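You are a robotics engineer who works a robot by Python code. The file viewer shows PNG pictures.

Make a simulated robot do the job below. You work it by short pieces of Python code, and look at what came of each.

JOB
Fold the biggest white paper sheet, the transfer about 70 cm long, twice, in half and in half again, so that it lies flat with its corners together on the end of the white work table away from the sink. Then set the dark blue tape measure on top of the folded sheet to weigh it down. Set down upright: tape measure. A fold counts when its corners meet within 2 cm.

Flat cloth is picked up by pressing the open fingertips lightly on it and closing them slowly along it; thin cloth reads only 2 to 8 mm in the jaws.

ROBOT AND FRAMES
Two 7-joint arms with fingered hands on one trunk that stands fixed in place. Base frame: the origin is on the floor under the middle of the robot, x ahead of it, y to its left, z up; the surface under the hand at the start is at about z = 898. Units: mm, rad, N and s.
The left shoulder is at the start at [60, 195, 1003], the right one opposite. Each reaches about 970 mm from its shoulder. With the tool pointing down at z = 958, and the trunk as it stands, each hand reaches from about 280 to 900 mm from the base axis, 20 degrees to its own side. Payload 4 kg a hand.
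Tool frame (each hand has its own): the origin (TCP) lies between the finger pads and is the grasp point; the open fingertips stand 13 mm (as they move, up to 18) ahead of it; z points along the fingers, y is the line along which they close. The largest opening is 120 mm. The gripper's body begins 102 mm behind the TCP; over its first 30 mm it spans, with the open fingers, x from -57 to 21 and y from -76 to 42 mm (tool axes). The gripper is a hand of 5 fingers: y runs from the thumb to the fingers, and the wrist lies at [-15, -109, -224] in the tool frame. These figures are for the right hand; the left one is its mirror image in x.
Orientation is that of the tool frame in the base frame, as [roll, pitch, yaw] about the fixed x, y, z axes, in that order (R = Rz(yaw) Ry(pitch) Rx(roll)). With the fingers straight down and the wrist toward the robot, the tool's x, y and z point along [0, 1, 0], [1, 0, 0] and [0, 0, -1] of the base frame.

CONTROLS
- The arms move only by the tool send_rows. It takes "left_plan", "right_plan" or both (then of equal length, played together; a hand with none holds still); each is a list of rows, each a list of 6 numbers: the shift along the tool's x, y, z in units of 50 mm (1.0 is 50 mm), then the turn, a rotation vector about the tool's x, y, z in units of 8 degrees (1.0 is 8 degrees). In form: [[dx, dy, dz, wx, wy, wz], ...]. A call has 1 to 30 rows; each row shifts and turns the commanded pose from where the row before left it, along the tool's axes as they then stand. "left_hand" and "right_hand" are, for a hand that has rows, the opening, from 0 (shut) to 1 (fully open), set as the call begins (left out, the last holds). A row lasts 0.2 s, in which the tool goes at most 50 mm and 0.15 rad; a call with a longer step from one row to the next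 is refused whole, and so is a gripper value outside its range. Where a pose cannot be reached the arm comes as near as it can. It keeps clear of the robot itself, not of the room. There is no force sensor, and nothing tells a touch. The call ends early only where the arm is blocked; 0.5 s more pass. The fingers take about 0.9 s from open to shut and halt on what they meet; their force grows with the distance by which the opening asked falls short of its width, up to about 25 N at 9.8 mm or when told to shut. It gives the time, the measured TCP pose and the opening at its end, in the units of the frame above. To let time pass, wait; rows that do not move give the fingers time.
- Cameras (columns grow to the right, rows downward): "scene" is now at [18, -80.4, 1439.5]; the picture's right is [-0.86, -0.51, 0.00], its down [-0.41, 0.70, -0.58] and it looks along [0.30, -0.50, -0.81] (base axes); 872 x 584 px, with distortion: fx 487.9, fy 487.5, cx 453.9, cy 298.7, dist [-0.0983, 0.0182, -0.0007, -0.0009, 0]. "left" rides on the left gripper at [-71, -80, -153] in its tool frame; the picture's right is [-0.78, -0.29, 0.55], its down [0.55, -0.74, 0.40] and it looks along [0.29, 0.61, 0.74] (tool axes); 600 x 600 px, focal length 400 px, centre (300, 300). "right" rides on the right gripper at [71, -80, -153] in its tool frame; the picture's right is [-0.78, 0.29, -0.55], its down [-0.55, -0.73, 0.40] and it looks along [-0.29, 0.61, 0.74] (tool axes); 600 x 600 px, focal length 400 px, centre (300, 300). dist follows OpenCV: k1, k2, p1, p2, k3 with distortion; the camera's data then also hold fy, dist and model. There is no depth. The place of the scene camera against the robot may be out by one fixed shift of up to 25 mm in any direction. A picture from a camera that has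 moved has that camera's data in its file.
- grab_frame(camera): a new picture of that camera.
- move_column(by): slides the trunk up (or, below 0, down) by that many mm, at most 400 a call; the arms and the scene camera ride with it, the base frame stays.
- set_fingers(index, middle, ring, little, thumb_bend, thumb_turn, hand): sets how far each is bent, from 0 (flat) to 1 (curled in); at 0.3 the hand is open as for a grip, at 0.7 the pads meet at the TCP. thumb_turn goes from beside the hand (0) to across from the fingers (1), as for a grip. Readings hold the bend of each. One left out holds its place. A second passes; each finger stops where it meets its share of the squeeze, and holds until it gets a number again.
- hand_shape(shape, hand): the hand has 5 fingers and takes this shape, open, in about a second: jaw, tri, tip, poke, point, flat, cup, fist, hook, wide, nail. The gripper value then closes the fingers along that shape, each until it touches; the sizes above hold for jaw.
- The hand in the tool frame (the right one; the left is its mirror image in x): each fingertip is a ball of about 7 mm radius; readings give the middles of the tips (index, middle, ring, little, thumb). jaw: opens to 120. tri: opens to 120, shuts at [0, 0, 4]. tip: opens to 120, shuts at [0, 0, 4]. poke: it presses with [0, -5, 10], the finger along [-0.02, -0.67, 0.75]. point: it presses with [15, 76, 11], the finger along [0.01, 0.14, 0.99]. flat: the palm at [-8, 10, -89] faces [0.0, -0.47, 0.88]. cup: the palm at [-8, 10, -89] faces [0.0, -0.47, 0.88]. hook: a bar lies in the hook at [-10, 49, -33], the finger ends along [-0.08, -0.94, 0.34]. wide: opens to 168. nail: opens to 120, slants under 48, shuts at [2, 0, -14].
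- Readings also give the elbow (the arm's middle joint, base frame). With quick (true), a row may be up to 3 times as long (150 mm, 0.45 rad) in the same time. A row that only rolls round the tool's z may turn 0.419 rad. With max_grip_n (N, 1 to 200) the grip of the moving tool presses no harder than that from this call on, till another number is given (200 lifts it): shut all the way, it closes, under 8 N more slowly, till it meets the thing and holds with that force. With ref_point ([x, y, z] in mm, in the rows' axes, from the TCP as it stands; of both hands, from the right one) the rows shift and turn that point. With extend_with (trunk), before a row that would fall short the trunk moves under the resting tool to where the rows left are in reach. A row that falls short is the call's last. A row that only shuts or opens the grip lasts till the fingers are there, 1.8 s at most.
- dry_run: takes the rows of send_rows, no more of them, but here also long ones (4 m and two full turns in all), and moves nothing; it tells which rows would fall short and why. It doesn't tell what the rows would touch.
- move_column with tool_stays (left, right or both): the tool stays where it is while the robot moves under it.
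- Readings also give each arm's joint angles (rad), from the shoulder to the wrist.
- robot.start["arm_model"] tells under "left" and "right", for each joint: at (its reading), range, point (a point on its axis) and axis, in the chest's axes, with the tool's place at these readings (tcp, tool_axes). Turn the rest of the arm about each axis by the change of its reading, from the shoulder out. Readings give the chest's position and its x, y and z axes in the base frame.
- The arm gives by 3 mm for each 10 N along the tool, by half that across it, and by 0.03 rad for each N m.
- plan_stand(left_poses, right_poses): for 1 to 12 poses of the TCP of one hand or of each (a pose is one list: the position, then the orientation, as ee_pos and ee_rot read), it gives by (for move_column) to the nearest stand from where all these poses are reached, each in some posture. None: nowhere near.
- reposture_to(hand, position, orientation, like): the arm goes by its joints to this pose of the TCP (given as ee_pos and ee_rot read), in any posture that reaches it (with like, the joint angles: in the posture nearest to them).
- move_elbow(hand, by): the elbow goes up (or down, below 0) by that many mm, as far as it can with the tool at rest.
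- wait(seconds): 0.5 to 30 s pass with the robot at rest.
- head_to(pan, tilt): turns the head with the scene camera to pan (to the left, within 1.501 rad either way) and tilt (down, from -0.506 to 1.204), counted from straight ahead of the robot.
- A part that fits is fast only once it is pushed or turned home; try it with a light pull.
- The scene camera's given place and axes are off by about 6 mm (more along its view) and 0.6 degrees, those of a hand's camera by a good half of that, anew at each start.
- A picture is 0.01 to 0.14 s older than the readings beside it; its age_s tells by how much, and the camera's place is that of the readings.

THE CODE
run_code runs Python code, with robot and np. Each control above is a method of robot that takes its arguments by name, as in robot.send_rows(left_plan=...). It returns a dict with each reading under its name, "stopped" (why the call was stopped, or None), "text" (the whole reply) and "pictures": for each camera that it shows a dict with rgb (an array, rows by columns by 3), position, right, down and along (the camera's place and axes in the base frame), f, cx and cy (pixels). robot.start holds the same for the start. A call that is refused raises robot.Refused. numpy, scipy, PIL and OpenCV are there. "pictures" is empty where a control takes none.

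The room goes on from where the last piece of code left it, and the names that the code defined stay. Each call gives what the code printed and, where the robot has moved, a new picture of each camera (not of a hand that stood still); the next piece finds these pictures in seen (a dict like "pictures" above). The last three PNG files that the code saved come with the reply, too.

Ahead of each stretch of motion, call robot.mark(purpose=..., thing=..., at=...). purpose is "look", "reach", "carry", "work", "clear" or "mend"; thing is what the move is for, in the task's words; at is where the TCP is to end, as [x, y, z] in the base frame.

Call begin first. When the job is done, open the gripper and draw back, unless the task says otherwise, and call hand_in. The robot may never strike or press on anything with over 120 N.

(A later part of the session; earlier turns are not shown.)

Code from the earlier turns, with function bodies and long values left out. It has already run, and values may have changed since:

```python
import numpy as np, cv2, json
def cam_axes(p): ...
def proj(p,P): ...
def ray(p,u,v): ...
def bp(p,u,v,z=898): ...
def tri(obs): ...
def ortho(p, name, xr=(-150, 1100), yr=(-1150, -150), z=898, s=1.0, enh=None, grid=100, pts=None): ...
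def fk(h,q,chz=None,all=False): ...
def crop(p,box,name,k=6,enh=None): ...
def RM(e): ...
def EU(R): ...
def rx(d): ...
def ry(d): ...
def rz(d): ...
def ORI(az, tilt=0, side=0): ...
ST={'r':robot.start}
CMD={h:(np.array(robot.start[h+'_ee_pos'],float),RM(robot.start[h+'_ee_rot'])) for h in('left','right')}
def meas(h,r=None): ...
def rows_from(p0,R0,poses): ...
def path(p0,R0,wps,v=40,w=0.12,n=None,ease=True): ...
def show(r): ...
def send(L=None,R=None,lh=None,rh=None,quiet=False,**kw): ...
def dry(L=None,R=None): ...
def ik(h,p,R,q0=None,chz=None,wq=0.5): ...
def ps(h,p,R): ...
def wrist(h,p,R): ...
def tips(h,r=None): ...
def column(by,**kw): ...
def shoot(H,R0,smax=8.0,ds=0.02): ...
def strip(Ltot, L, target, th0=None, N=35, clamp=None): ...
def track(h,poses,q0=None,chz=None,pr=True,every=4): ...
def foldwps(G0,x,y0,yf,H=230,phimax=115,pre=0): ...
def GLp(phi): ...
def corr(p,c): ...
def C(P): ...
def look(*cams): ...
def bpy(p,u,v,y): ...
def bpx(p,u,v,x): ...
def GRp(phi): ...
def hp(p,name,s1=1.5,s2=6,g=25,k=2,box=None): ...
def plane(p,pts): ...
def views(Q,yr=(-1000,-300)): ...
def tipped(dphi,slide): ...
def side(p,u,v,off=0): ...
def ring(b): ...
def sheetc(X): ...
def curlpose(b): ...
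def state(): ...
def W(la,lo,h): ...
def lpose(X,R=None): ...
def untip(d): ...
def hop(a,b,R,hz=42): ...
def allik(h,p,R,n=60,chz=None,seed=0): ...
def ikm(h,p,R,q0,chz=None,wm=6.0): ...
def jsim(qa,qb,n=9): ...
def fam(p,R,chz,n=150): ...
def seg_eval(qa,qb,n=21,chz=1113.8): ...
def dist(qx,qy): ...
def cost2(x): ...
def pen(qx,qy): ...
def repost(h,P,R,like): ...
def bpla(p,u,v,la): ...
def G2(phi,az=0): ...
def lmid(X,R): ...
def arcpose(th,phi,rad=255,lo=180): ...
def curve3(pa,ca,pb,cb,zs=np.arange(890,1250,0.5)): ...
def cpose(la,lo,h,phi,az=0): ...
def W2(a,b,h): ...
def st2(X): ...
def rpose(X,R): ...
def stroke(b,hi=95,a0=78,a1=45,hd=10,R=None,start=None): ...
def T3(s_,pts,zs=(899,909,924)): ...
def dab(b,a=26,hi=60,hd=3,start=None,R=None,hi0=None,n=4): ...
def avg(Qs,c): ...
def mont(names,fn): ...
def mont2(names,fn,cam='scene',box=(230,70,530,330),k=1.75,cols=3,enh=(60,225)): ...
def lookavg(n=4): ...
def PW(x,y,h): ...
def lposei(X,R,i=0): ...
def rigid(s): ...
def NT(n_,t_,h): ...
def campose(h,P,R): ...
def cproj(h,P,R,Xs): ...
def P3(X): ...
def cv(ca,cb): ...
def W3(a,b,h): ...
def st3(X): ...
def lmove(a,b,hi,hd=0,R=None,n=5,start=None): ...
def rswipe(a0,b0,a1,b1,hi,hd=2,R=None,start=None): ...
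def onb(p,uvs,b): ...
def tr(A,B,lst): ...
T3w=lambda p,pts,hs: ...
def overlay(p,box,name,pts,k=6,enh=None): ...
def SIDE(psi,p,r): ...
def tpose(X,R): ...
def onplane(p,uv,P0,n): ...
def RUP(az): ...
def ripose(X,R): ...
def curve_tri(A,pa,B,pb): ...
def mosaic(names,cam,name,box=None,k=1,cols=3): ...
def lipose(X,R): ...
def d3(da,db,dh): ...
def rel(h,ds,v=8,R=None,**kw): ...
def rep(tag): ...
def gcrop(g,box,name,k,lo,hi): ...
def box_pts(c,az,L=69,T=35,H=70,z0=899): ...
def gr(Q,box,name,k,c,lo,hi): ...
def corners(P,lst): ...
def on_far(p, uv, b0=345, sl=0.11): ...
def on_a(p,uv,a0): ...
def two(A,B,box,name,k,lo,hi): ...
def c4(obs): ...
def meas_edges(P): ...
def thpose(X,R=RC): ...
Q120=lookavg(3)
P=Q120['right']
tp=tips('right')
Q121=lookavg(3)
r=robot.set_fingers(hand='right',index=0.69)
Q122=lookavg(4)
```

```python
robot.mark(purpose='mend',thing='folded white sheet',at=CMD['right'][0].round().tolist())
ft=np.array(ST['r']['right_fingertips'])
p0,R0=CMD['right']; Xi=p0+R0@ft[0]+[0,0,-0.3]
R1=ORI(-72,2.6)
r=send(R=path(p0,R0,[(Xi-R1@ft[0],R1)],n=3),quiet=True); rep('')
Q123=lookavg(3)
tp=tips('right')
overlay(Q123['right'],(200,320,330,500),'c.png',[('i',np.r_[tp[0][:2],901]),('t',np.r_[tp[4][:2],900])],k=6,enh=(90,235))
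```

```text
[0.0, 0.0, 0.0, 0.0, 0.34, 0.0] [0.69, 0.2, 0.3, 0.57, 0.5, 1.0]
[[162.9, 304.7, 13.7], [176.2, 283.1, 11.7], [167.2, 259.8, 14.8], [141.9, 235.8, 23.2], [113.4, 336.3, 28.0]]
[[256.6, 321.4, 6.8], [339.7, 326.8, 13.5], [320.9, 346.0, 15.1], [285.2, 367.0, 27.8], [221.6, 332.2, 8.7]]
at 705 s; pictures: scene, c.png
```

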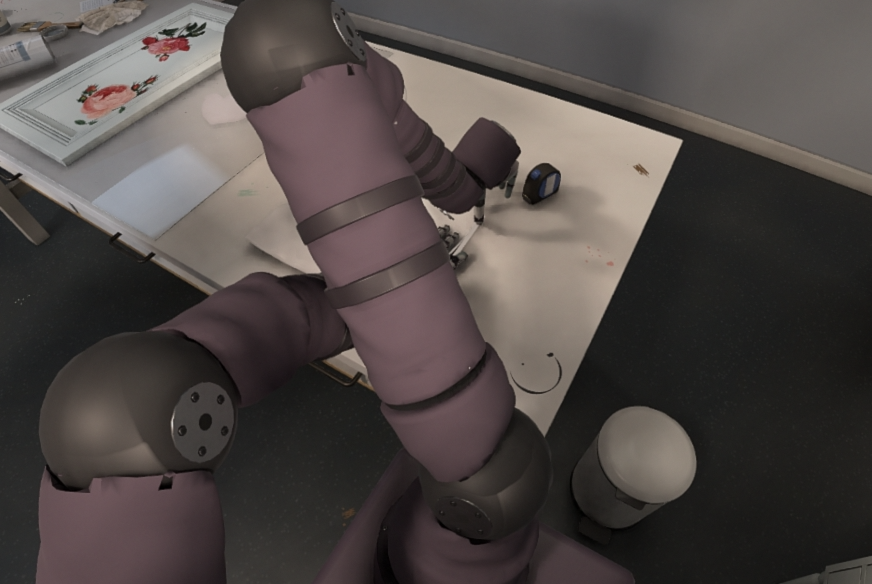

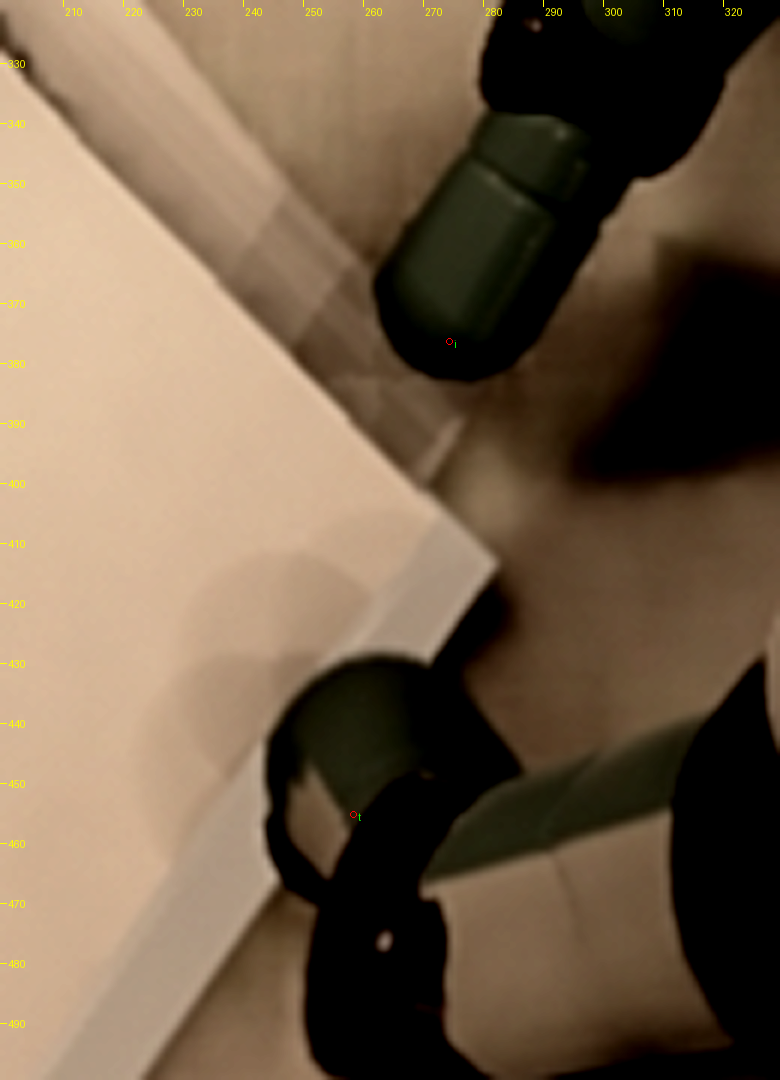

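```python
r=robot.set_fingers(hand='right',thumb_bend=0.63); ST['r']=r; rep(''); print(r['right_fingertips'])
Q124=lookavg(4)
two(Q123['right'],Q124['right'],(200,320,330,500),'c.png',5,100,235)
```

```text
[0.0, 0.0, 0.0, 0.0, 0.34, 0.0] [0.7, 0.2, 0.3, 0.57, 0.53, 1.0]
[[163.0, 304.5, 13.7], [176.3, 283.0, 11.7], [167.4, 259.6, 14.8], [142.0, 235.6, 23.2], [113.6, 336.1, 28.0]]
[[258.0, 320.0, 8.7], [340.3, 326.4, 14.2], [321.4, 345.6, 15.6], [285.7, 366.6, 28.2], [233.4, 330.3, 10.5]]
[[6.6, 8.3, 3.9], [-11.0, 89.1, 2.3], [-27.4, 67.9, -0.3], [-43.2, 30.3, -14.8], [-0.2, -17.3, 0.9]]
at 707 s; pictures: scene, right, c.png
```

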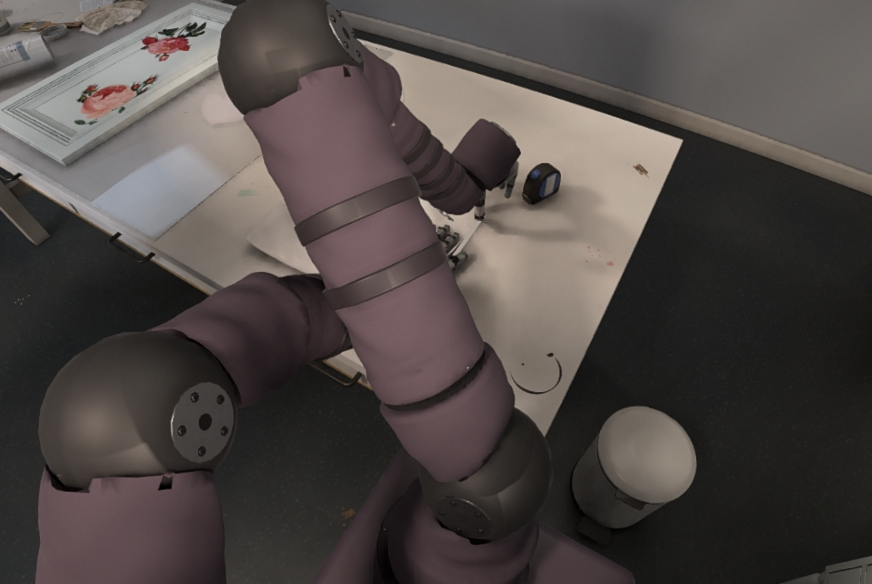

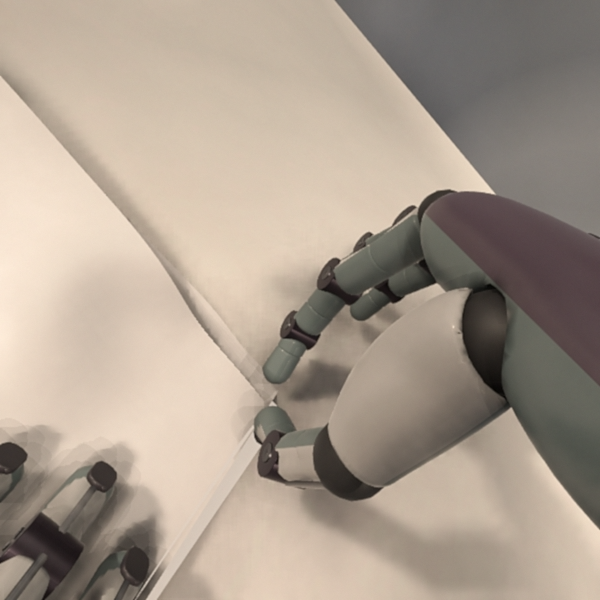

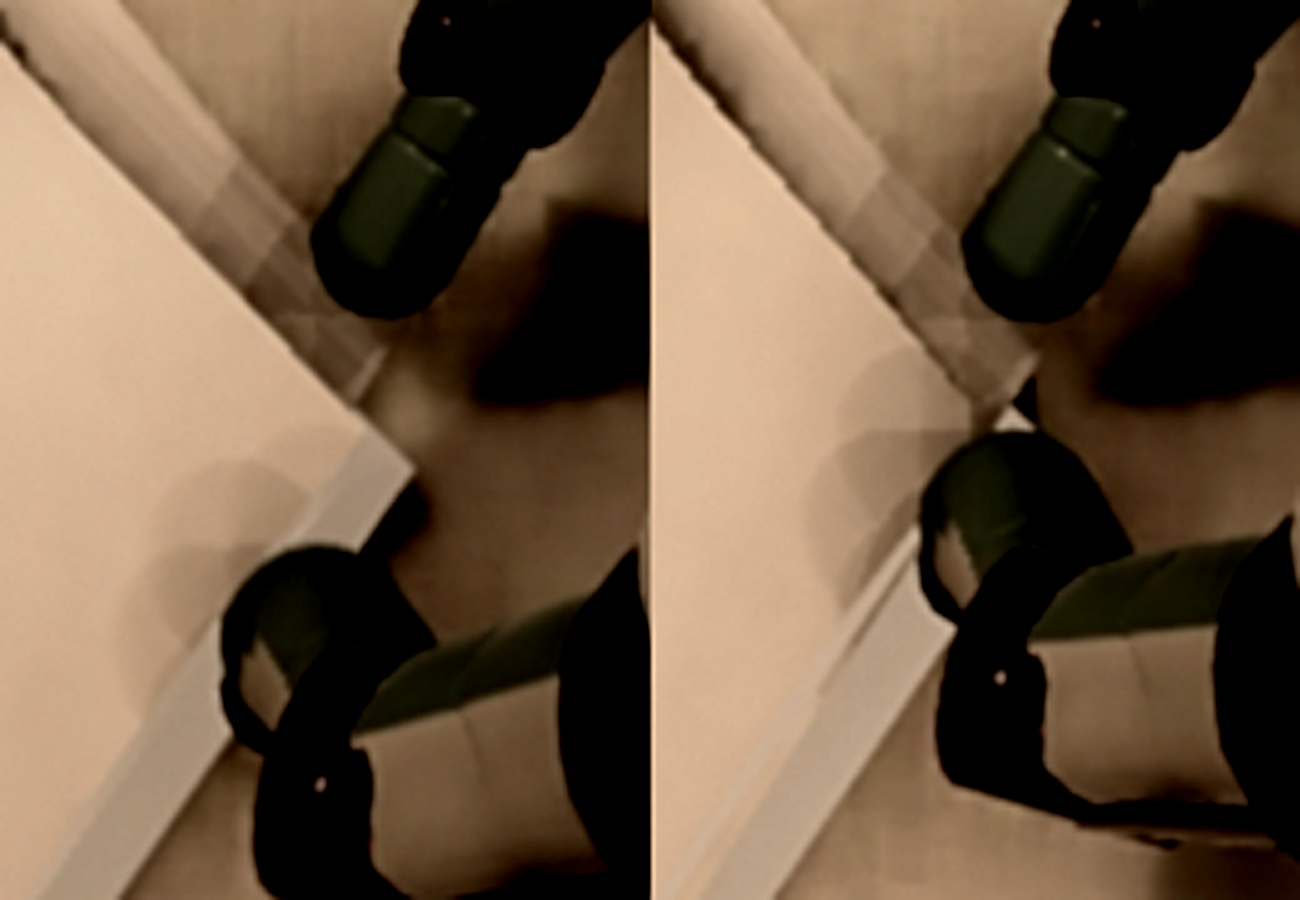

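```python
Q124=lookavg(8); P=Q124['right']
crop(P,(220,350,300,480),'c.png',k=9,enh=(120,215))
crop(P,(120,420,270,600),'c2.png',k=6,enh=(140,220))
crop(Q124['left'],(160,100,340,500),'l.png',k=3,enh=(40,220))
```

```text
at 707 s; pictures: c.png, c2.png, l.png
```

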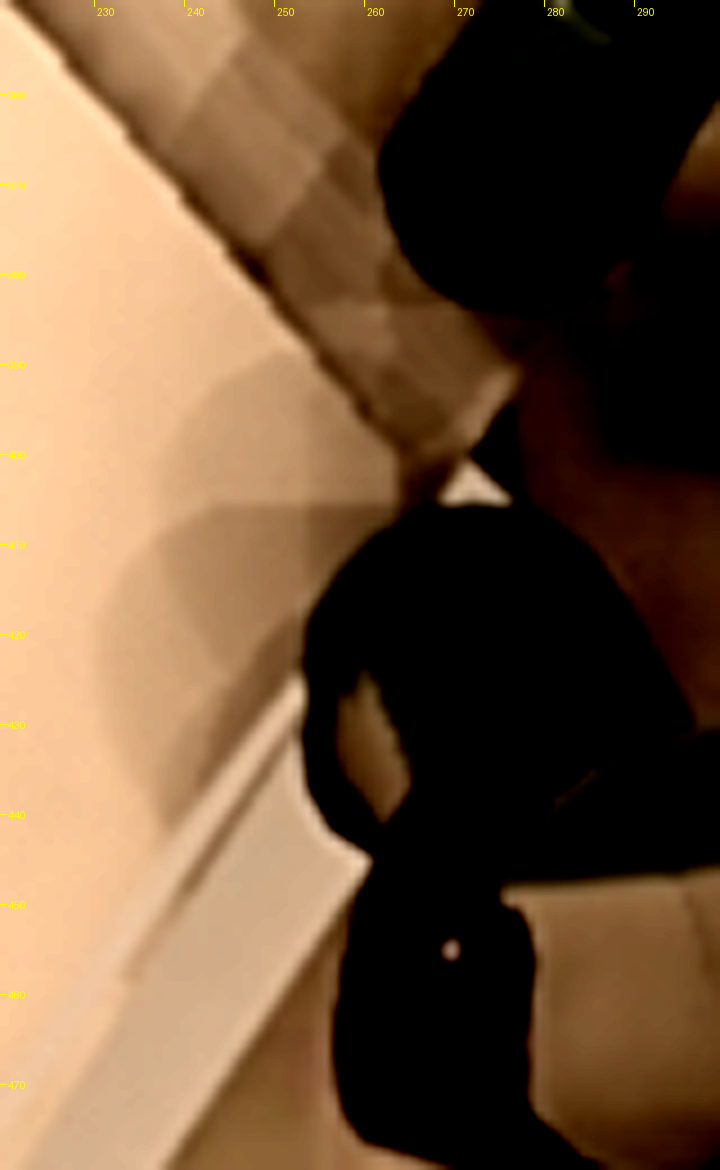

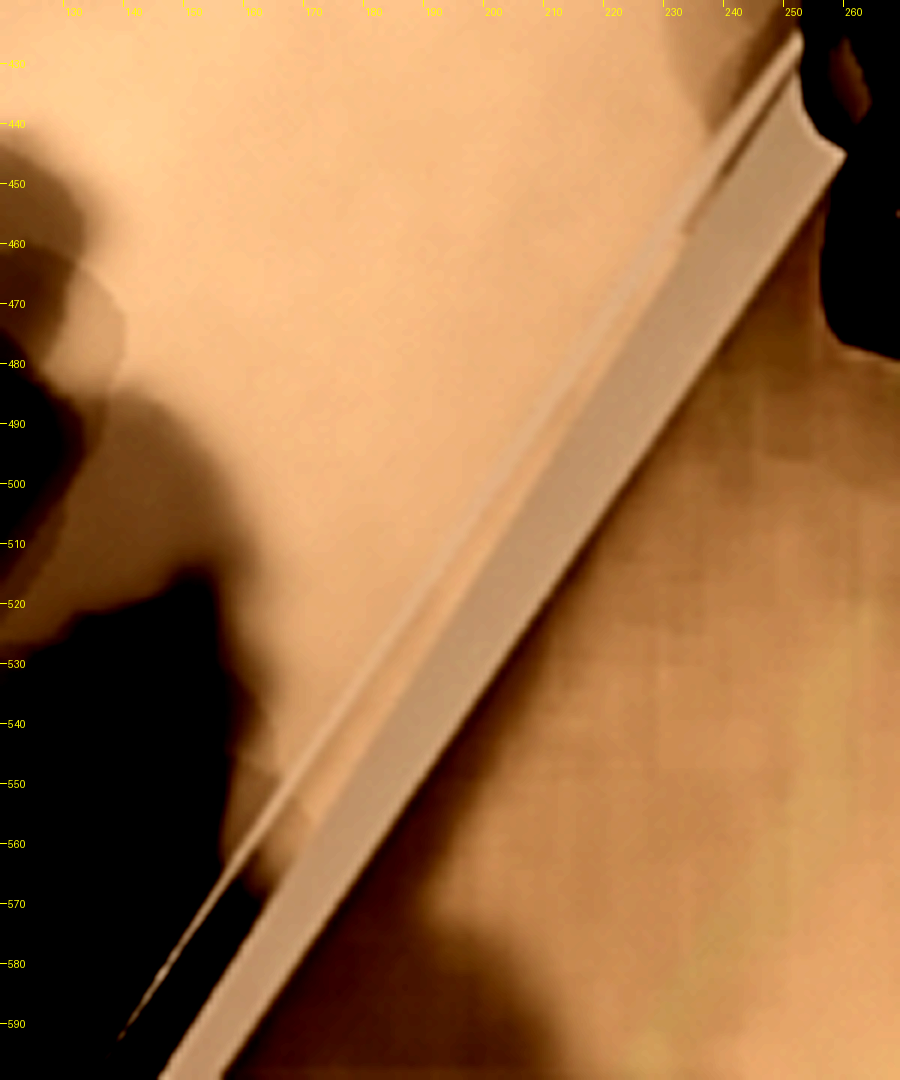

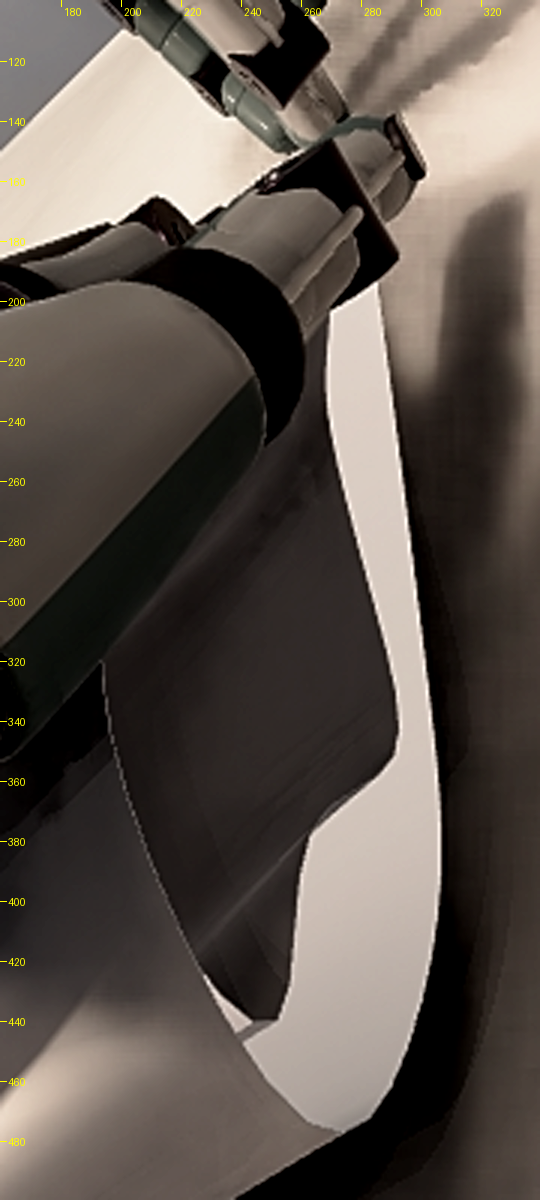

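```python
corners(P,[('B1',(284,413),0),('T1',(277.5,390),2),('B2',(265,402),6)])
T3w(P,[('B1open',(272,400.5)),('B1far',(261,445)),('B1far2',(156,598)),('T1far',(233,459)),('T2far',(231,457)),('B2far',(228,455)),('B2open',(230,358)),('T1open',(245,351))],[0,3,6])
```

```text
{'B1': [245.4, 335.0, 0.0], 'T1': [251.7, 326.1, 2.0], 'B2': [240.4, 322.1, 6.0]}
{'B1-T1': 11.1, 'B1-B2': 15.1, 'T1-B2': 12.6}
B1open [[247.0, 327.0, 0.0], [245.0, 326.0, 3.0], [243.0, 325.0, 6.0]]
B1far [[226.0, 332.0, 0.0], [225.0, 330.0, 3.0], [223.0, 329.0, 6.0]]
B1far2 [[164.0, 322.0, 0.0], [164.0, 322.0, 3.0], [163.0, 320.0, 6.0]]
T1far [[214.0, 323.0, 0.0], [213.0, 322.0, 3.0], [212.0, 321.0, 6.0]]
T2far [[214.0, 322.0, 0.0], [213.0, 321.0, 3.0], [212.0, 320.0, 6.0]]
B2far [[214.0, 321.0, 0.0], [213.0, 320.0, 3.0], [212.0, 319.0, 6.0]]
B2open [[251.0, 299.0, 0.0], [249.0, 298.0, 3.0], [247.0, 298.0, 6.0]]
T1open [[259.0, 303.0, 0.0], [257.0, 303.0, 3.0], [255.0, 302.0, 6.0]]
at 707 s; pictures: none, as the robot has not moved
```

```python
p0,R0=CMD['left']
fl=np.array(ST['r']['left_fingertips'])[1]
Xm=p0+R0@fl
R1=ORI(-85,21.5,2)
X1=Xm+d3(6,2.5,0.8)
plL=path(p0,R0,[(X1-R1@fl,R1)],n=7)
robot.mark(purpose='mend',thing='folded white sheet',at=plL[-1][0].round().tolist())
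t=dry(L=plL); print(t[:200])
if t.startswith('every'):
    r=send(L=plL); rep('')
    Q125=lookavg(6); P=Q125['right']
    two(Q124['right'],P,(200,320,330,500),'c.png',5,100,235)
    crop(P,(0,40,300,600),'c2.png',k=2,enh=(120,235))
```

```text
every row is in reach
left fingertips at the last pose, as now bent (base frame): [[316.0, -598.0, 913.0], [340.0, -608.0, 912.0], [361.0, -594.0, 914.0], [380.0, -564.0, 920.0], [276.0, -553.0, 922.0
left [ 319.6 -498.3  845.7] [ 2.77  -0.029  0.105] w 45.3 err [2.3 1.4 3.6] 0.4 q [-1.    1.32  0.24  1.5  -0.08 -0.3  -0.44] elb [ 242.  -69. 1276.]
right [ 310.6 -681.6  911.2] [ 3.093 -0.006  0.313] w 11.8 err [ 1.  -1.5  3.2] 0.4 q [-0.09  0.67 -1.3   2.19 -0.55 -0.33  1.05] elb [ 288. -298. 1371.]
clock 708.5 chest [1.0, -2.9, 1125.0] stopped None
 [0.0, 0.0, 0.0, 0.0, 0.34, 0.0] [0.7, 0.2, 0.3, 0.57, 0.54, 1.0]
[[170.2, 307.6, 12.9], [183.6, 286.1, 12.2], [174.4, 262.7, 14.0], [148.2, 238.7, 19.3], [119.4, 339.1, 21.9]]
[[258.0, 320.1, 8.7], [340.2, 326.5, 14.2], [321.4, 345.7, 15.6], [285.7, 366.7, 28.2], [232.3, 329.4, 10.8]]
at 709 s; pictures: scene, left, c.png, c2.png
```

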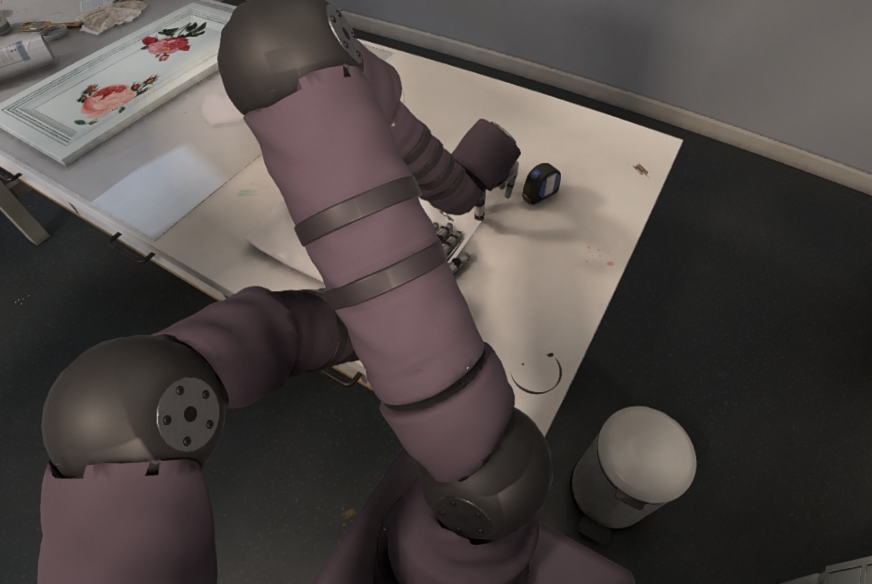

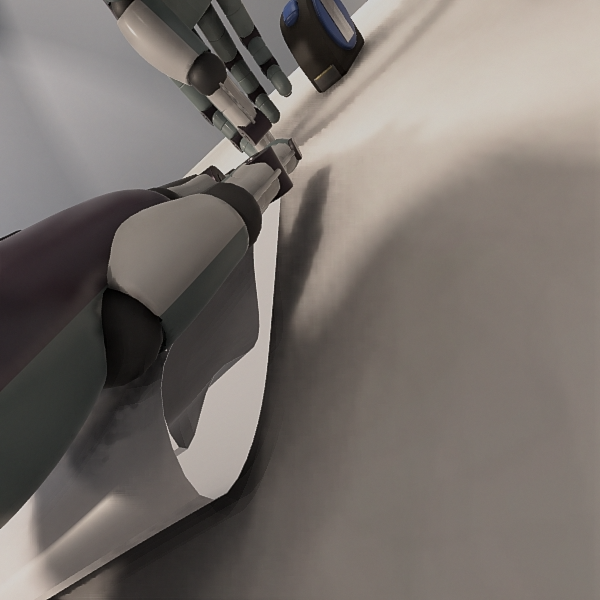

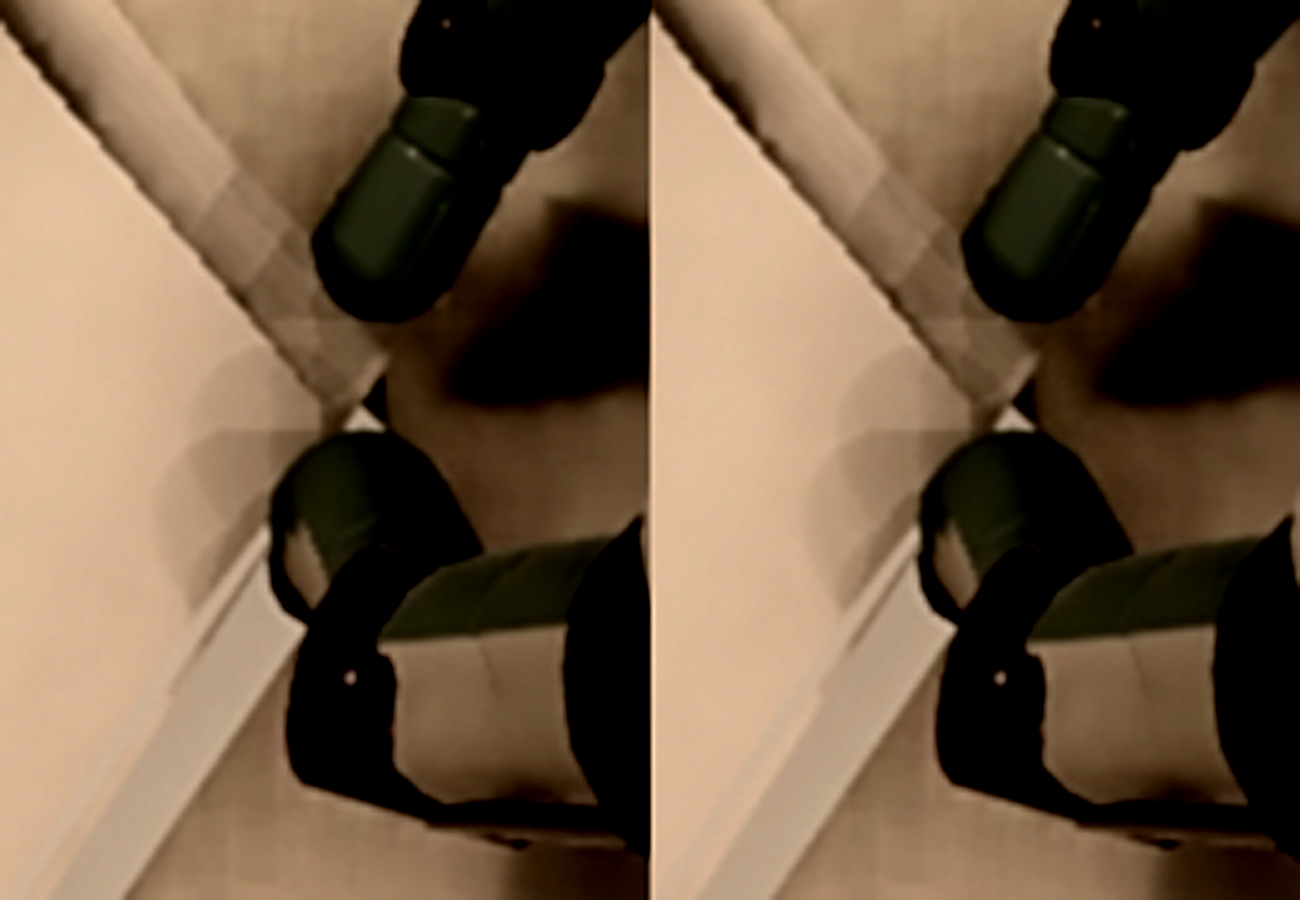

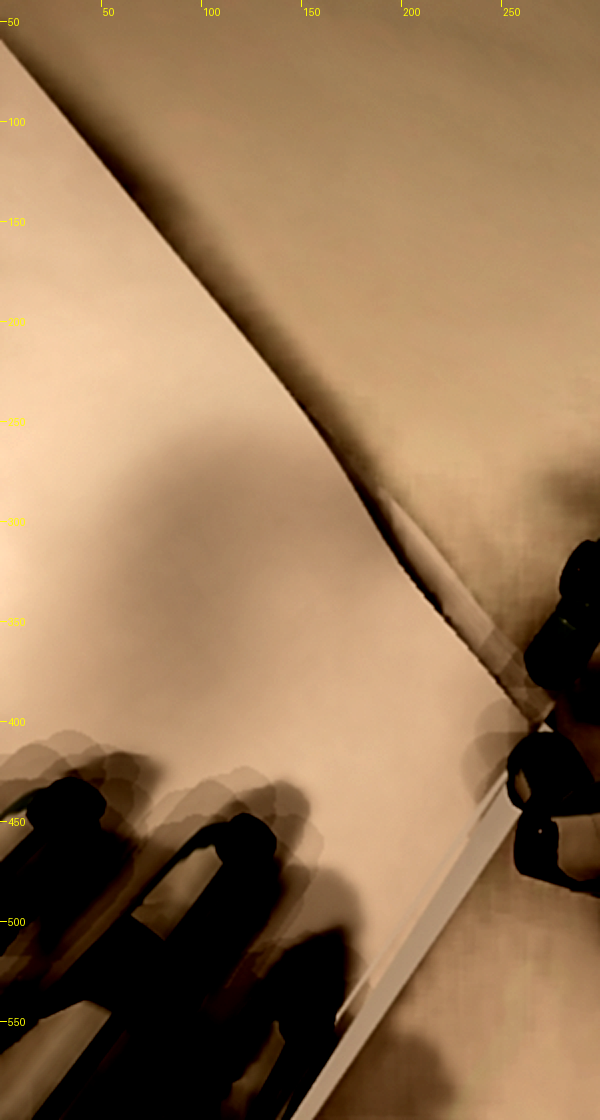

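```python
robot.mark(purpose='mend',thing='folded white sheet',at=(CMD['right'][0]+d3(6,0,16)).round().tolist())
r=send(L=rel('left',[(0,0,-6)],v=3),quiet=True); rep('')
r=send(R=rel('right',[(0,0,10),(4,-6,17)],v=4),quiet=True)
r=robot.set_fingers(hand='right',thumb_bend=0.36); ST['r']=r; rep(''); print(r['right_fingertips'])
Q126=lookavg(8); P=Q126['right']
crop(P,(225,365,305,455),'c.png',k=11,enh=(120,225))
```

```text
[0.0, 0.0, 0.0, 0.0, 0.34, 0.0] [0.7, 0.2, 0.3, 0.57, 0.54, 1.0]
[[168.5, 308.1, 9.2], [182.0, 286.5, 8.5], [172.7, 263.1, 10.3], [146.5, 239.1, 15.5], [117.8, 339.6, 18.1]]
[[258.0, 320.1, 8.7], [340.2, 326.5, 14.2], [321.4, 345.7, 15.6], [285.7, 366.7, 28.2], [232.3, 329.4, 10.8]]
 [0.0, 0.0, 0.0, 0.0, 0.34, 0.0] [0.69, 0.2, 0.3, 0.57, 0.36, 0.98]
[[168.4, 308.0, 8.9], [181.9, 286.5, 8.2], [172.6, 263.1, 10.0], [146.4, 239.1, 15.2], [117.7, 339.6, 17.8]]
[[260.3, 313.9, 23.0], [343.1, 319.6, 28.8], [324.3, 338.8, 30.3], [288.6, 359.8, 42.9], [194.9, 329.0, 20.6]]
[[6.0, 7.7, 4.3], [-11.0, 89.1, 2.3], [-27.4, 67.9, -0.3], [-43.2, 30.3, -14.8], [0.1, -59.2, 3.5]]
at 713 s; pictures: scene, right, left, c.png
```

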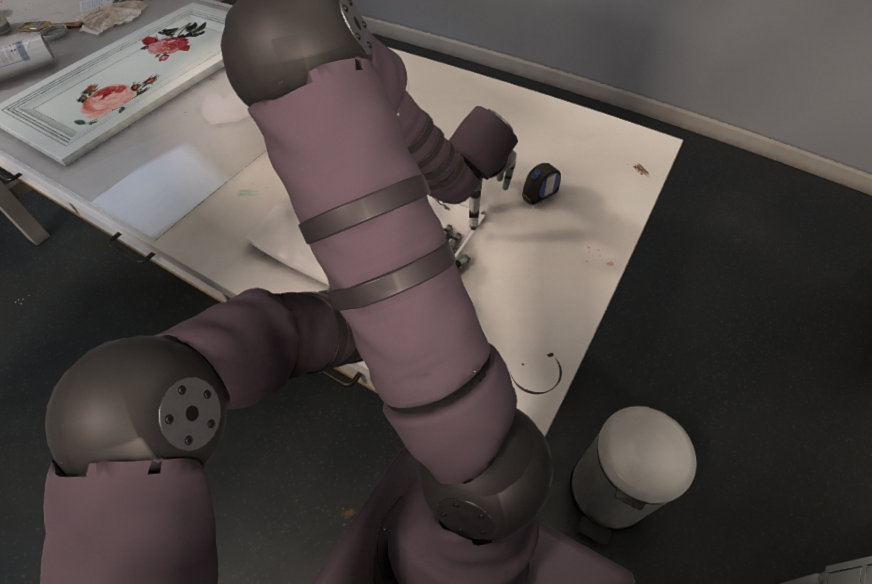

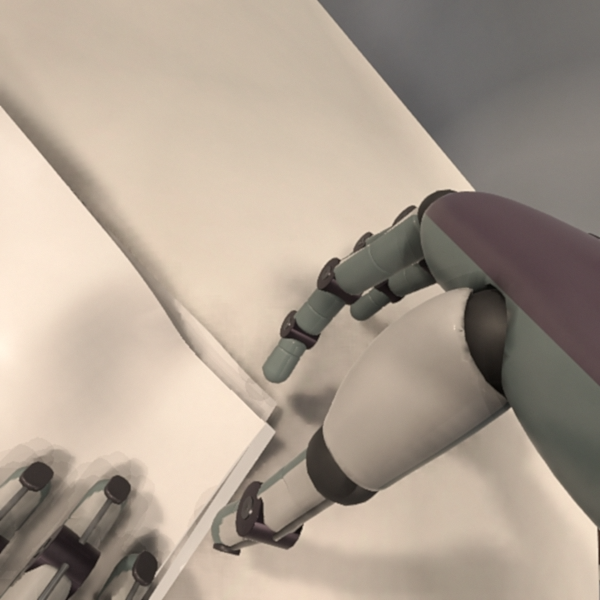

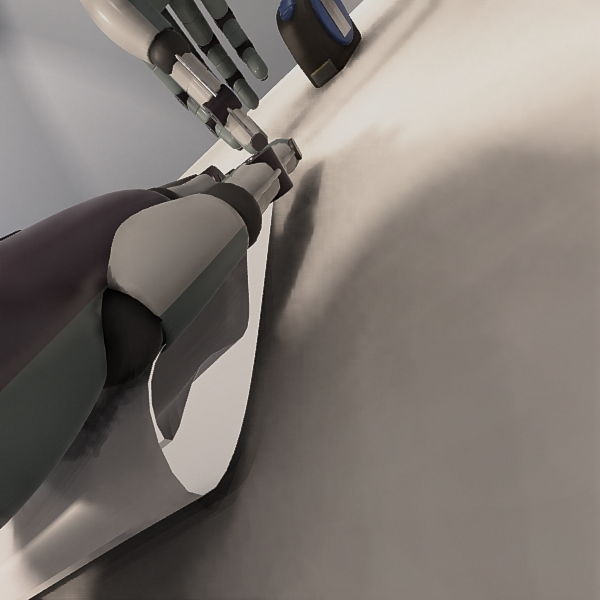

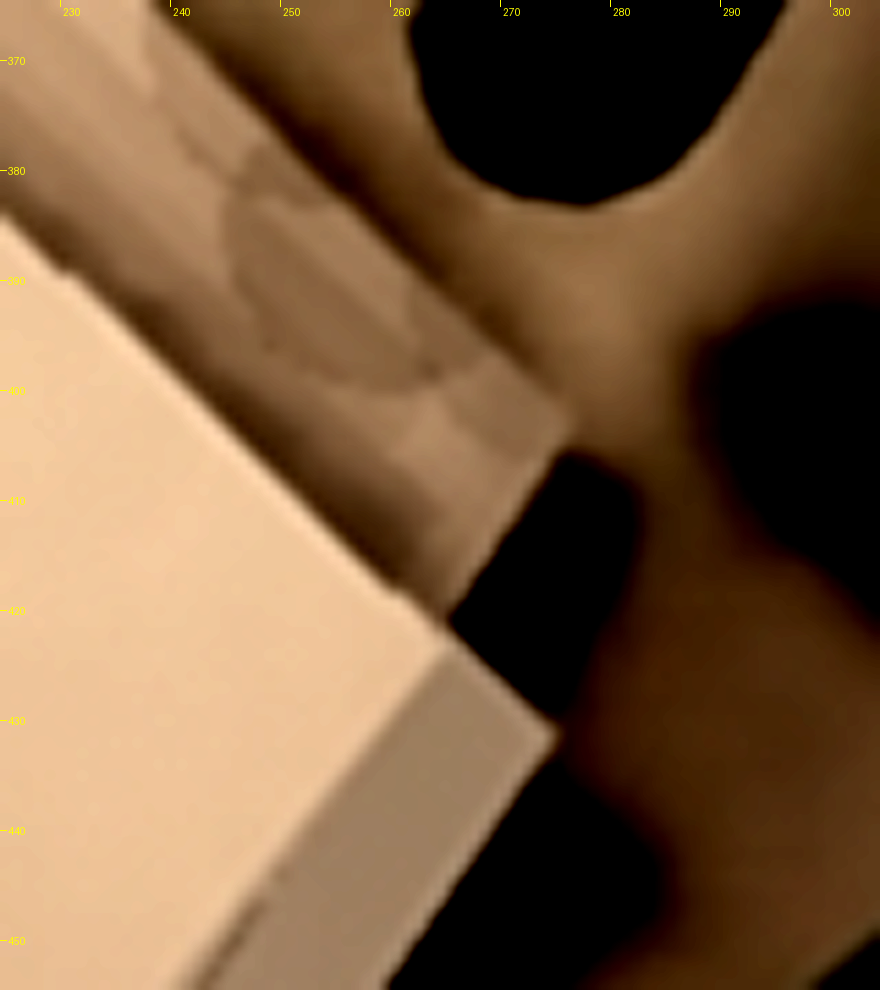

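```python
corners(P,[('B1',(275.5,431),0),('T1',(277,403),4),('B2',(265.5,423),7)])
crop(P,(140,410,290,600),'c.png',k=6,enh=(150,225))
crop(Q126['scene'],(465,200,495,235),'s.png',k=26,enh=(110,200))
crop(P,(0,90,240,400),'c2.png',k=4,enh=(130,235))
```

```text
{'B1': [245.8, 334.5, 0.0], 'T1': [256.3, 327.1, 4.0], 'B2': [242.3, 325.4, 7.0]}
{'B1-T1': 13.5, 'B1-B2': 12.0, 'T1-B2': 14.4}
at 713 s; pictures: c.png, s.png, c2.png
```

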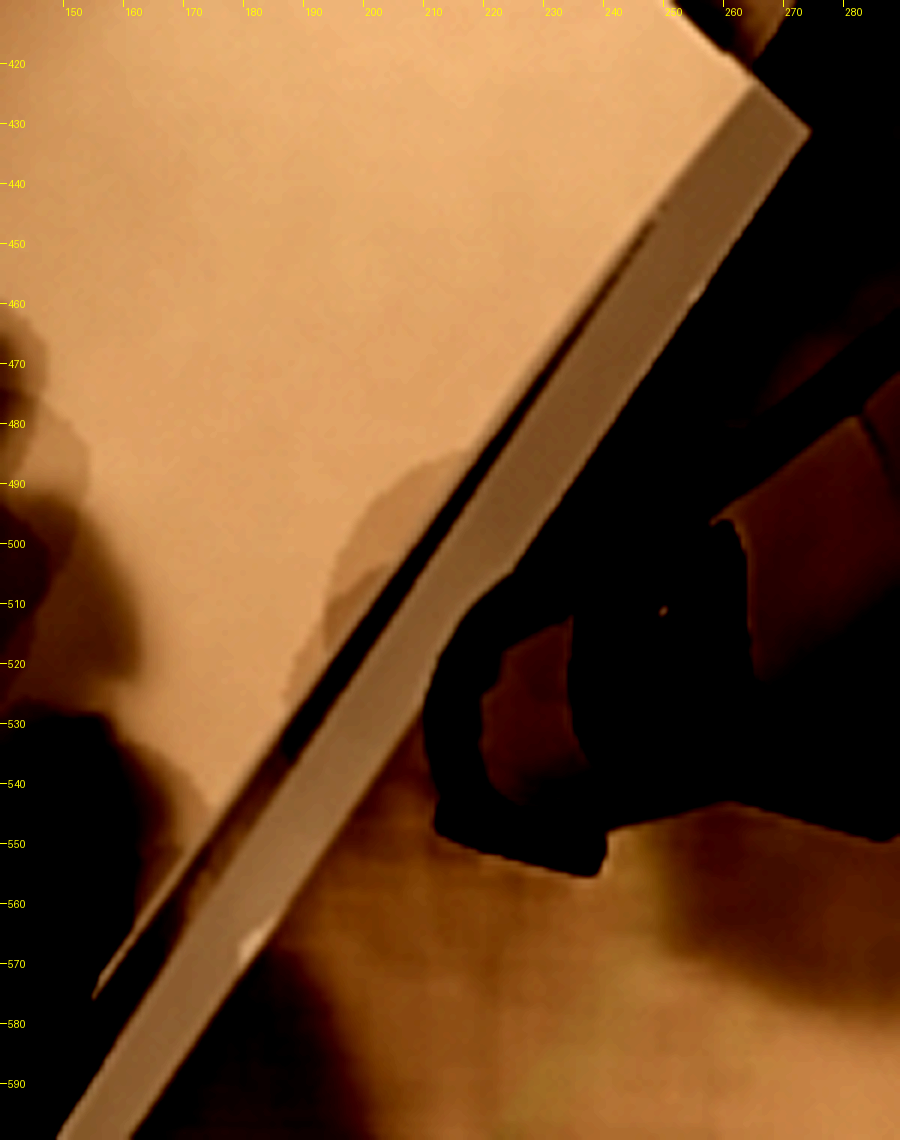

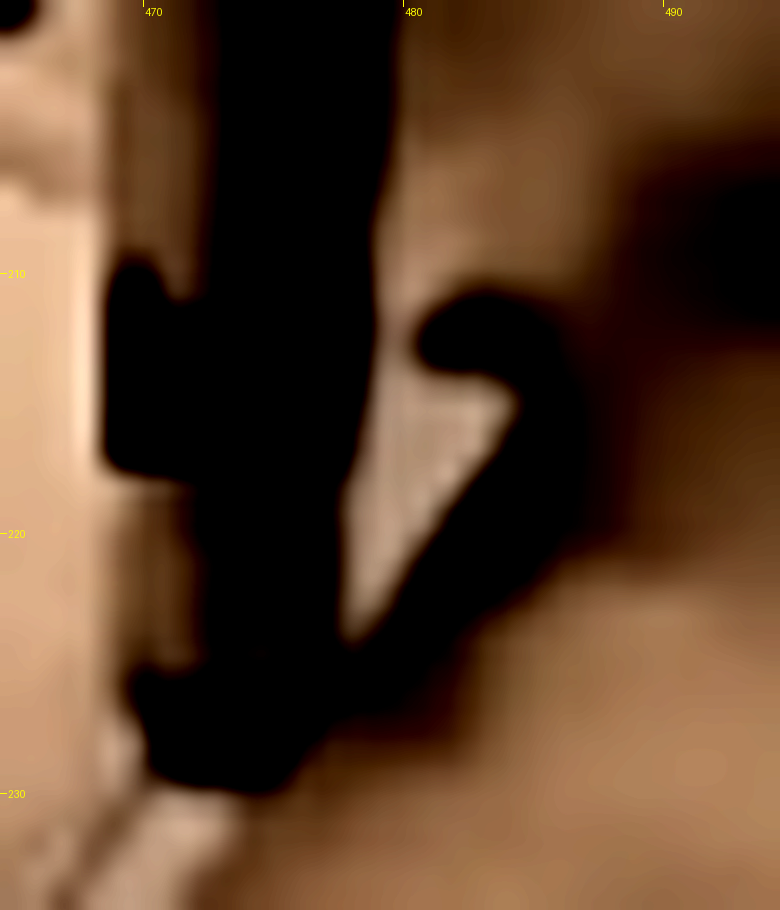

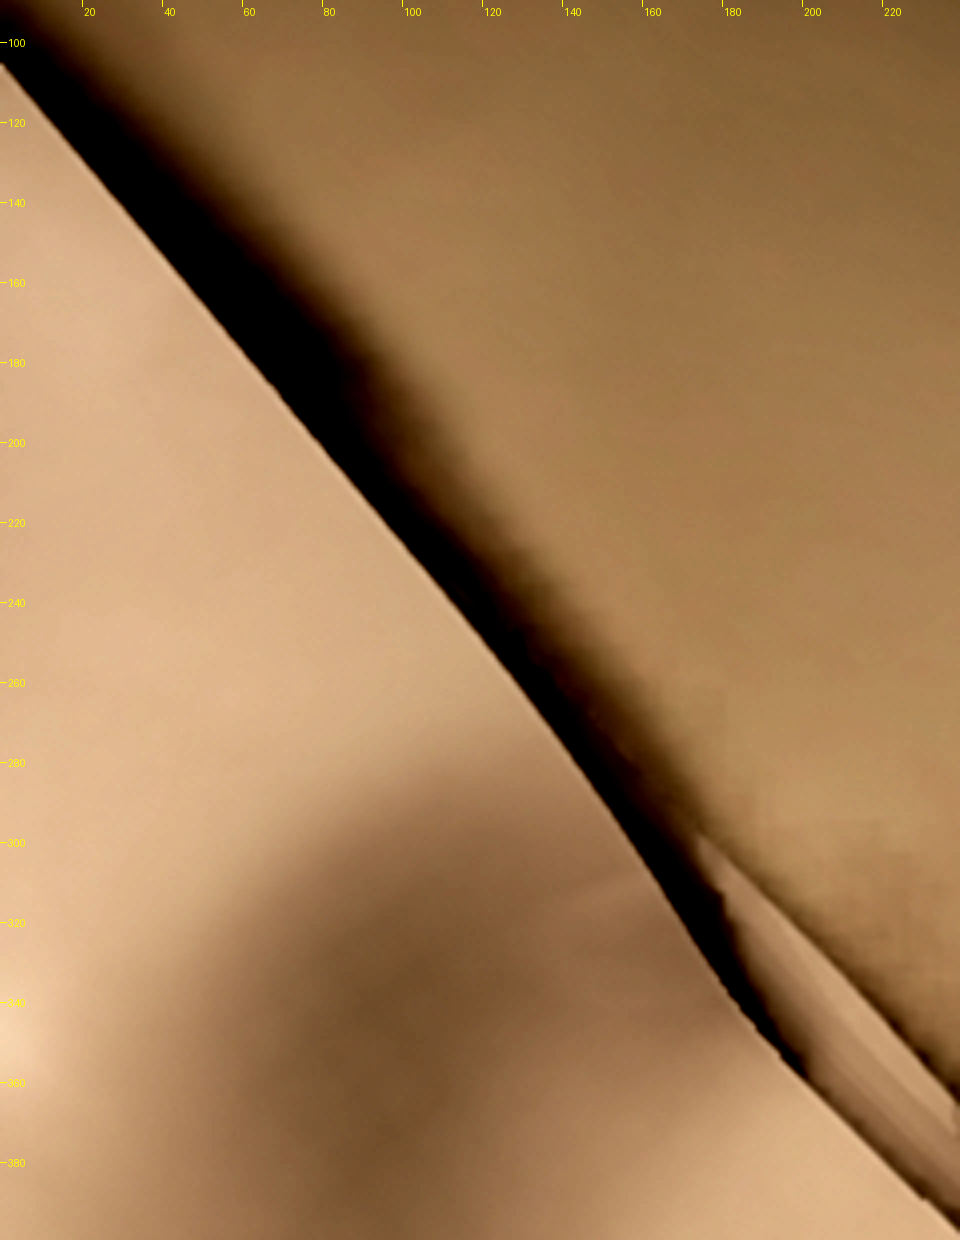

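```python
ft=np.array(ST['r']['right_fingertips'])
p0,R0=CMD['right']; R1=ORI(-72,0.6)
Xi=p0+R0@ft[0]
robot.mark(purpose='mend',thing='folded white sheet',at=(p0+d3(-4.5,3,-16)).round().tolist())
plR=path(p0,R0,[(Xi+d3(-4.5,3,-7)-R1@ft[0],R1),(Xi+d3(-4.5,3,-16.5)-R1@ft[0],R1)],v=3.5)
r=send(R=plR); rep('')
Q127=lookavg(3)
r=send(L=rel('left',[(0.5,0,5.2),(8.5,2,5.2)],v=2.2)); rep('')
Q128=lookavg(6); P=Q128['right']
two(Q127['right'],P,(200,320,330,500),'c.png',5,110,235)
```

```text
left [ 318.8 -496.7  841.5] [ 2.768 -0.029  0.105] w 45.3 err [1.5 3.  5.4] 0.4 q [-0.99  1.33  0.24  1.5  -0.09 -0.31 -0.44] elb [ 245.  -69. 1273.]
right [ 314.3 -680.2  909.4] [ 3.131e+00 -2.000e-03  3.130e-01] w 52.8 err [ 1.8 -1.   0.6] 0.1 q [-0.08  0.61 -1.26  2.17 -0.6  -0.25  1.06] elb [ 274. -311. 1384.]
clock 714.8 chest [1.0, -2.9, 1125.0] stopped None
 [0.0, 0.0, 0.0, 0.0, 0.34, 0.0] [0.69, 0.2, 0.3, 0.57, 0.36, 0.98]
[[168.3, 308.1, 8.9], [181.8, 286.6, 8.2], [172.5, 263.2, 10.0], [146.3, 239.2, 15.2], [117.6, 339.6, 17.8]]
[[256.6, 317.0, 6.2], [339.5, 322.6, 9.0], [320.8, 341.8, 11.4], [285.6, 362.6, 25.4], [191.1, 332.0, 6.3]]
left [ 318.  -505.9  845.5] [ 2.77  -0.029  0.105] w 45.3 err [1.2 2.5 4.2] 0.4 q [-1.01  1.34  0.24  1.46 -0.08 -0.29 -0.43] elb [ 241.  -73. 1273.]
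right [ 314.  -680.2  909.2] [ 3.131 -0.004  0.315] w 52.9 err [ 1.5 -1.   0.4] 0.2 q [-0.08  0.61 -1.26  2.17 -0.6  -0.25  1.06] elb [ 274. -311. 1384.]
clock 716.7 chest [1.0, -2.9, 1125.0] stopped None
 [0.0, 0.0, 0.0, 0.0, 0.34, 0.0] [0.69, 0.2, 0.3, 0.57, 0.36, 0.98]
[[177.4, 310.5, 12.7], [190.8, 289.0, 12.0], [181.6, 265.6, 13.8], [155.4, 241.6, 19.1], [126.6, 342.0, 21.7]]
[[256.5, 317.2, 6.0], [339.5, 322.7, 8.8], [320.7, 341.9, 11.1], [285.6, 362.9, 25.1], [191.1, 332.5, 6.1]]
at 717 s; pictures: scene, right, left, c.png
```

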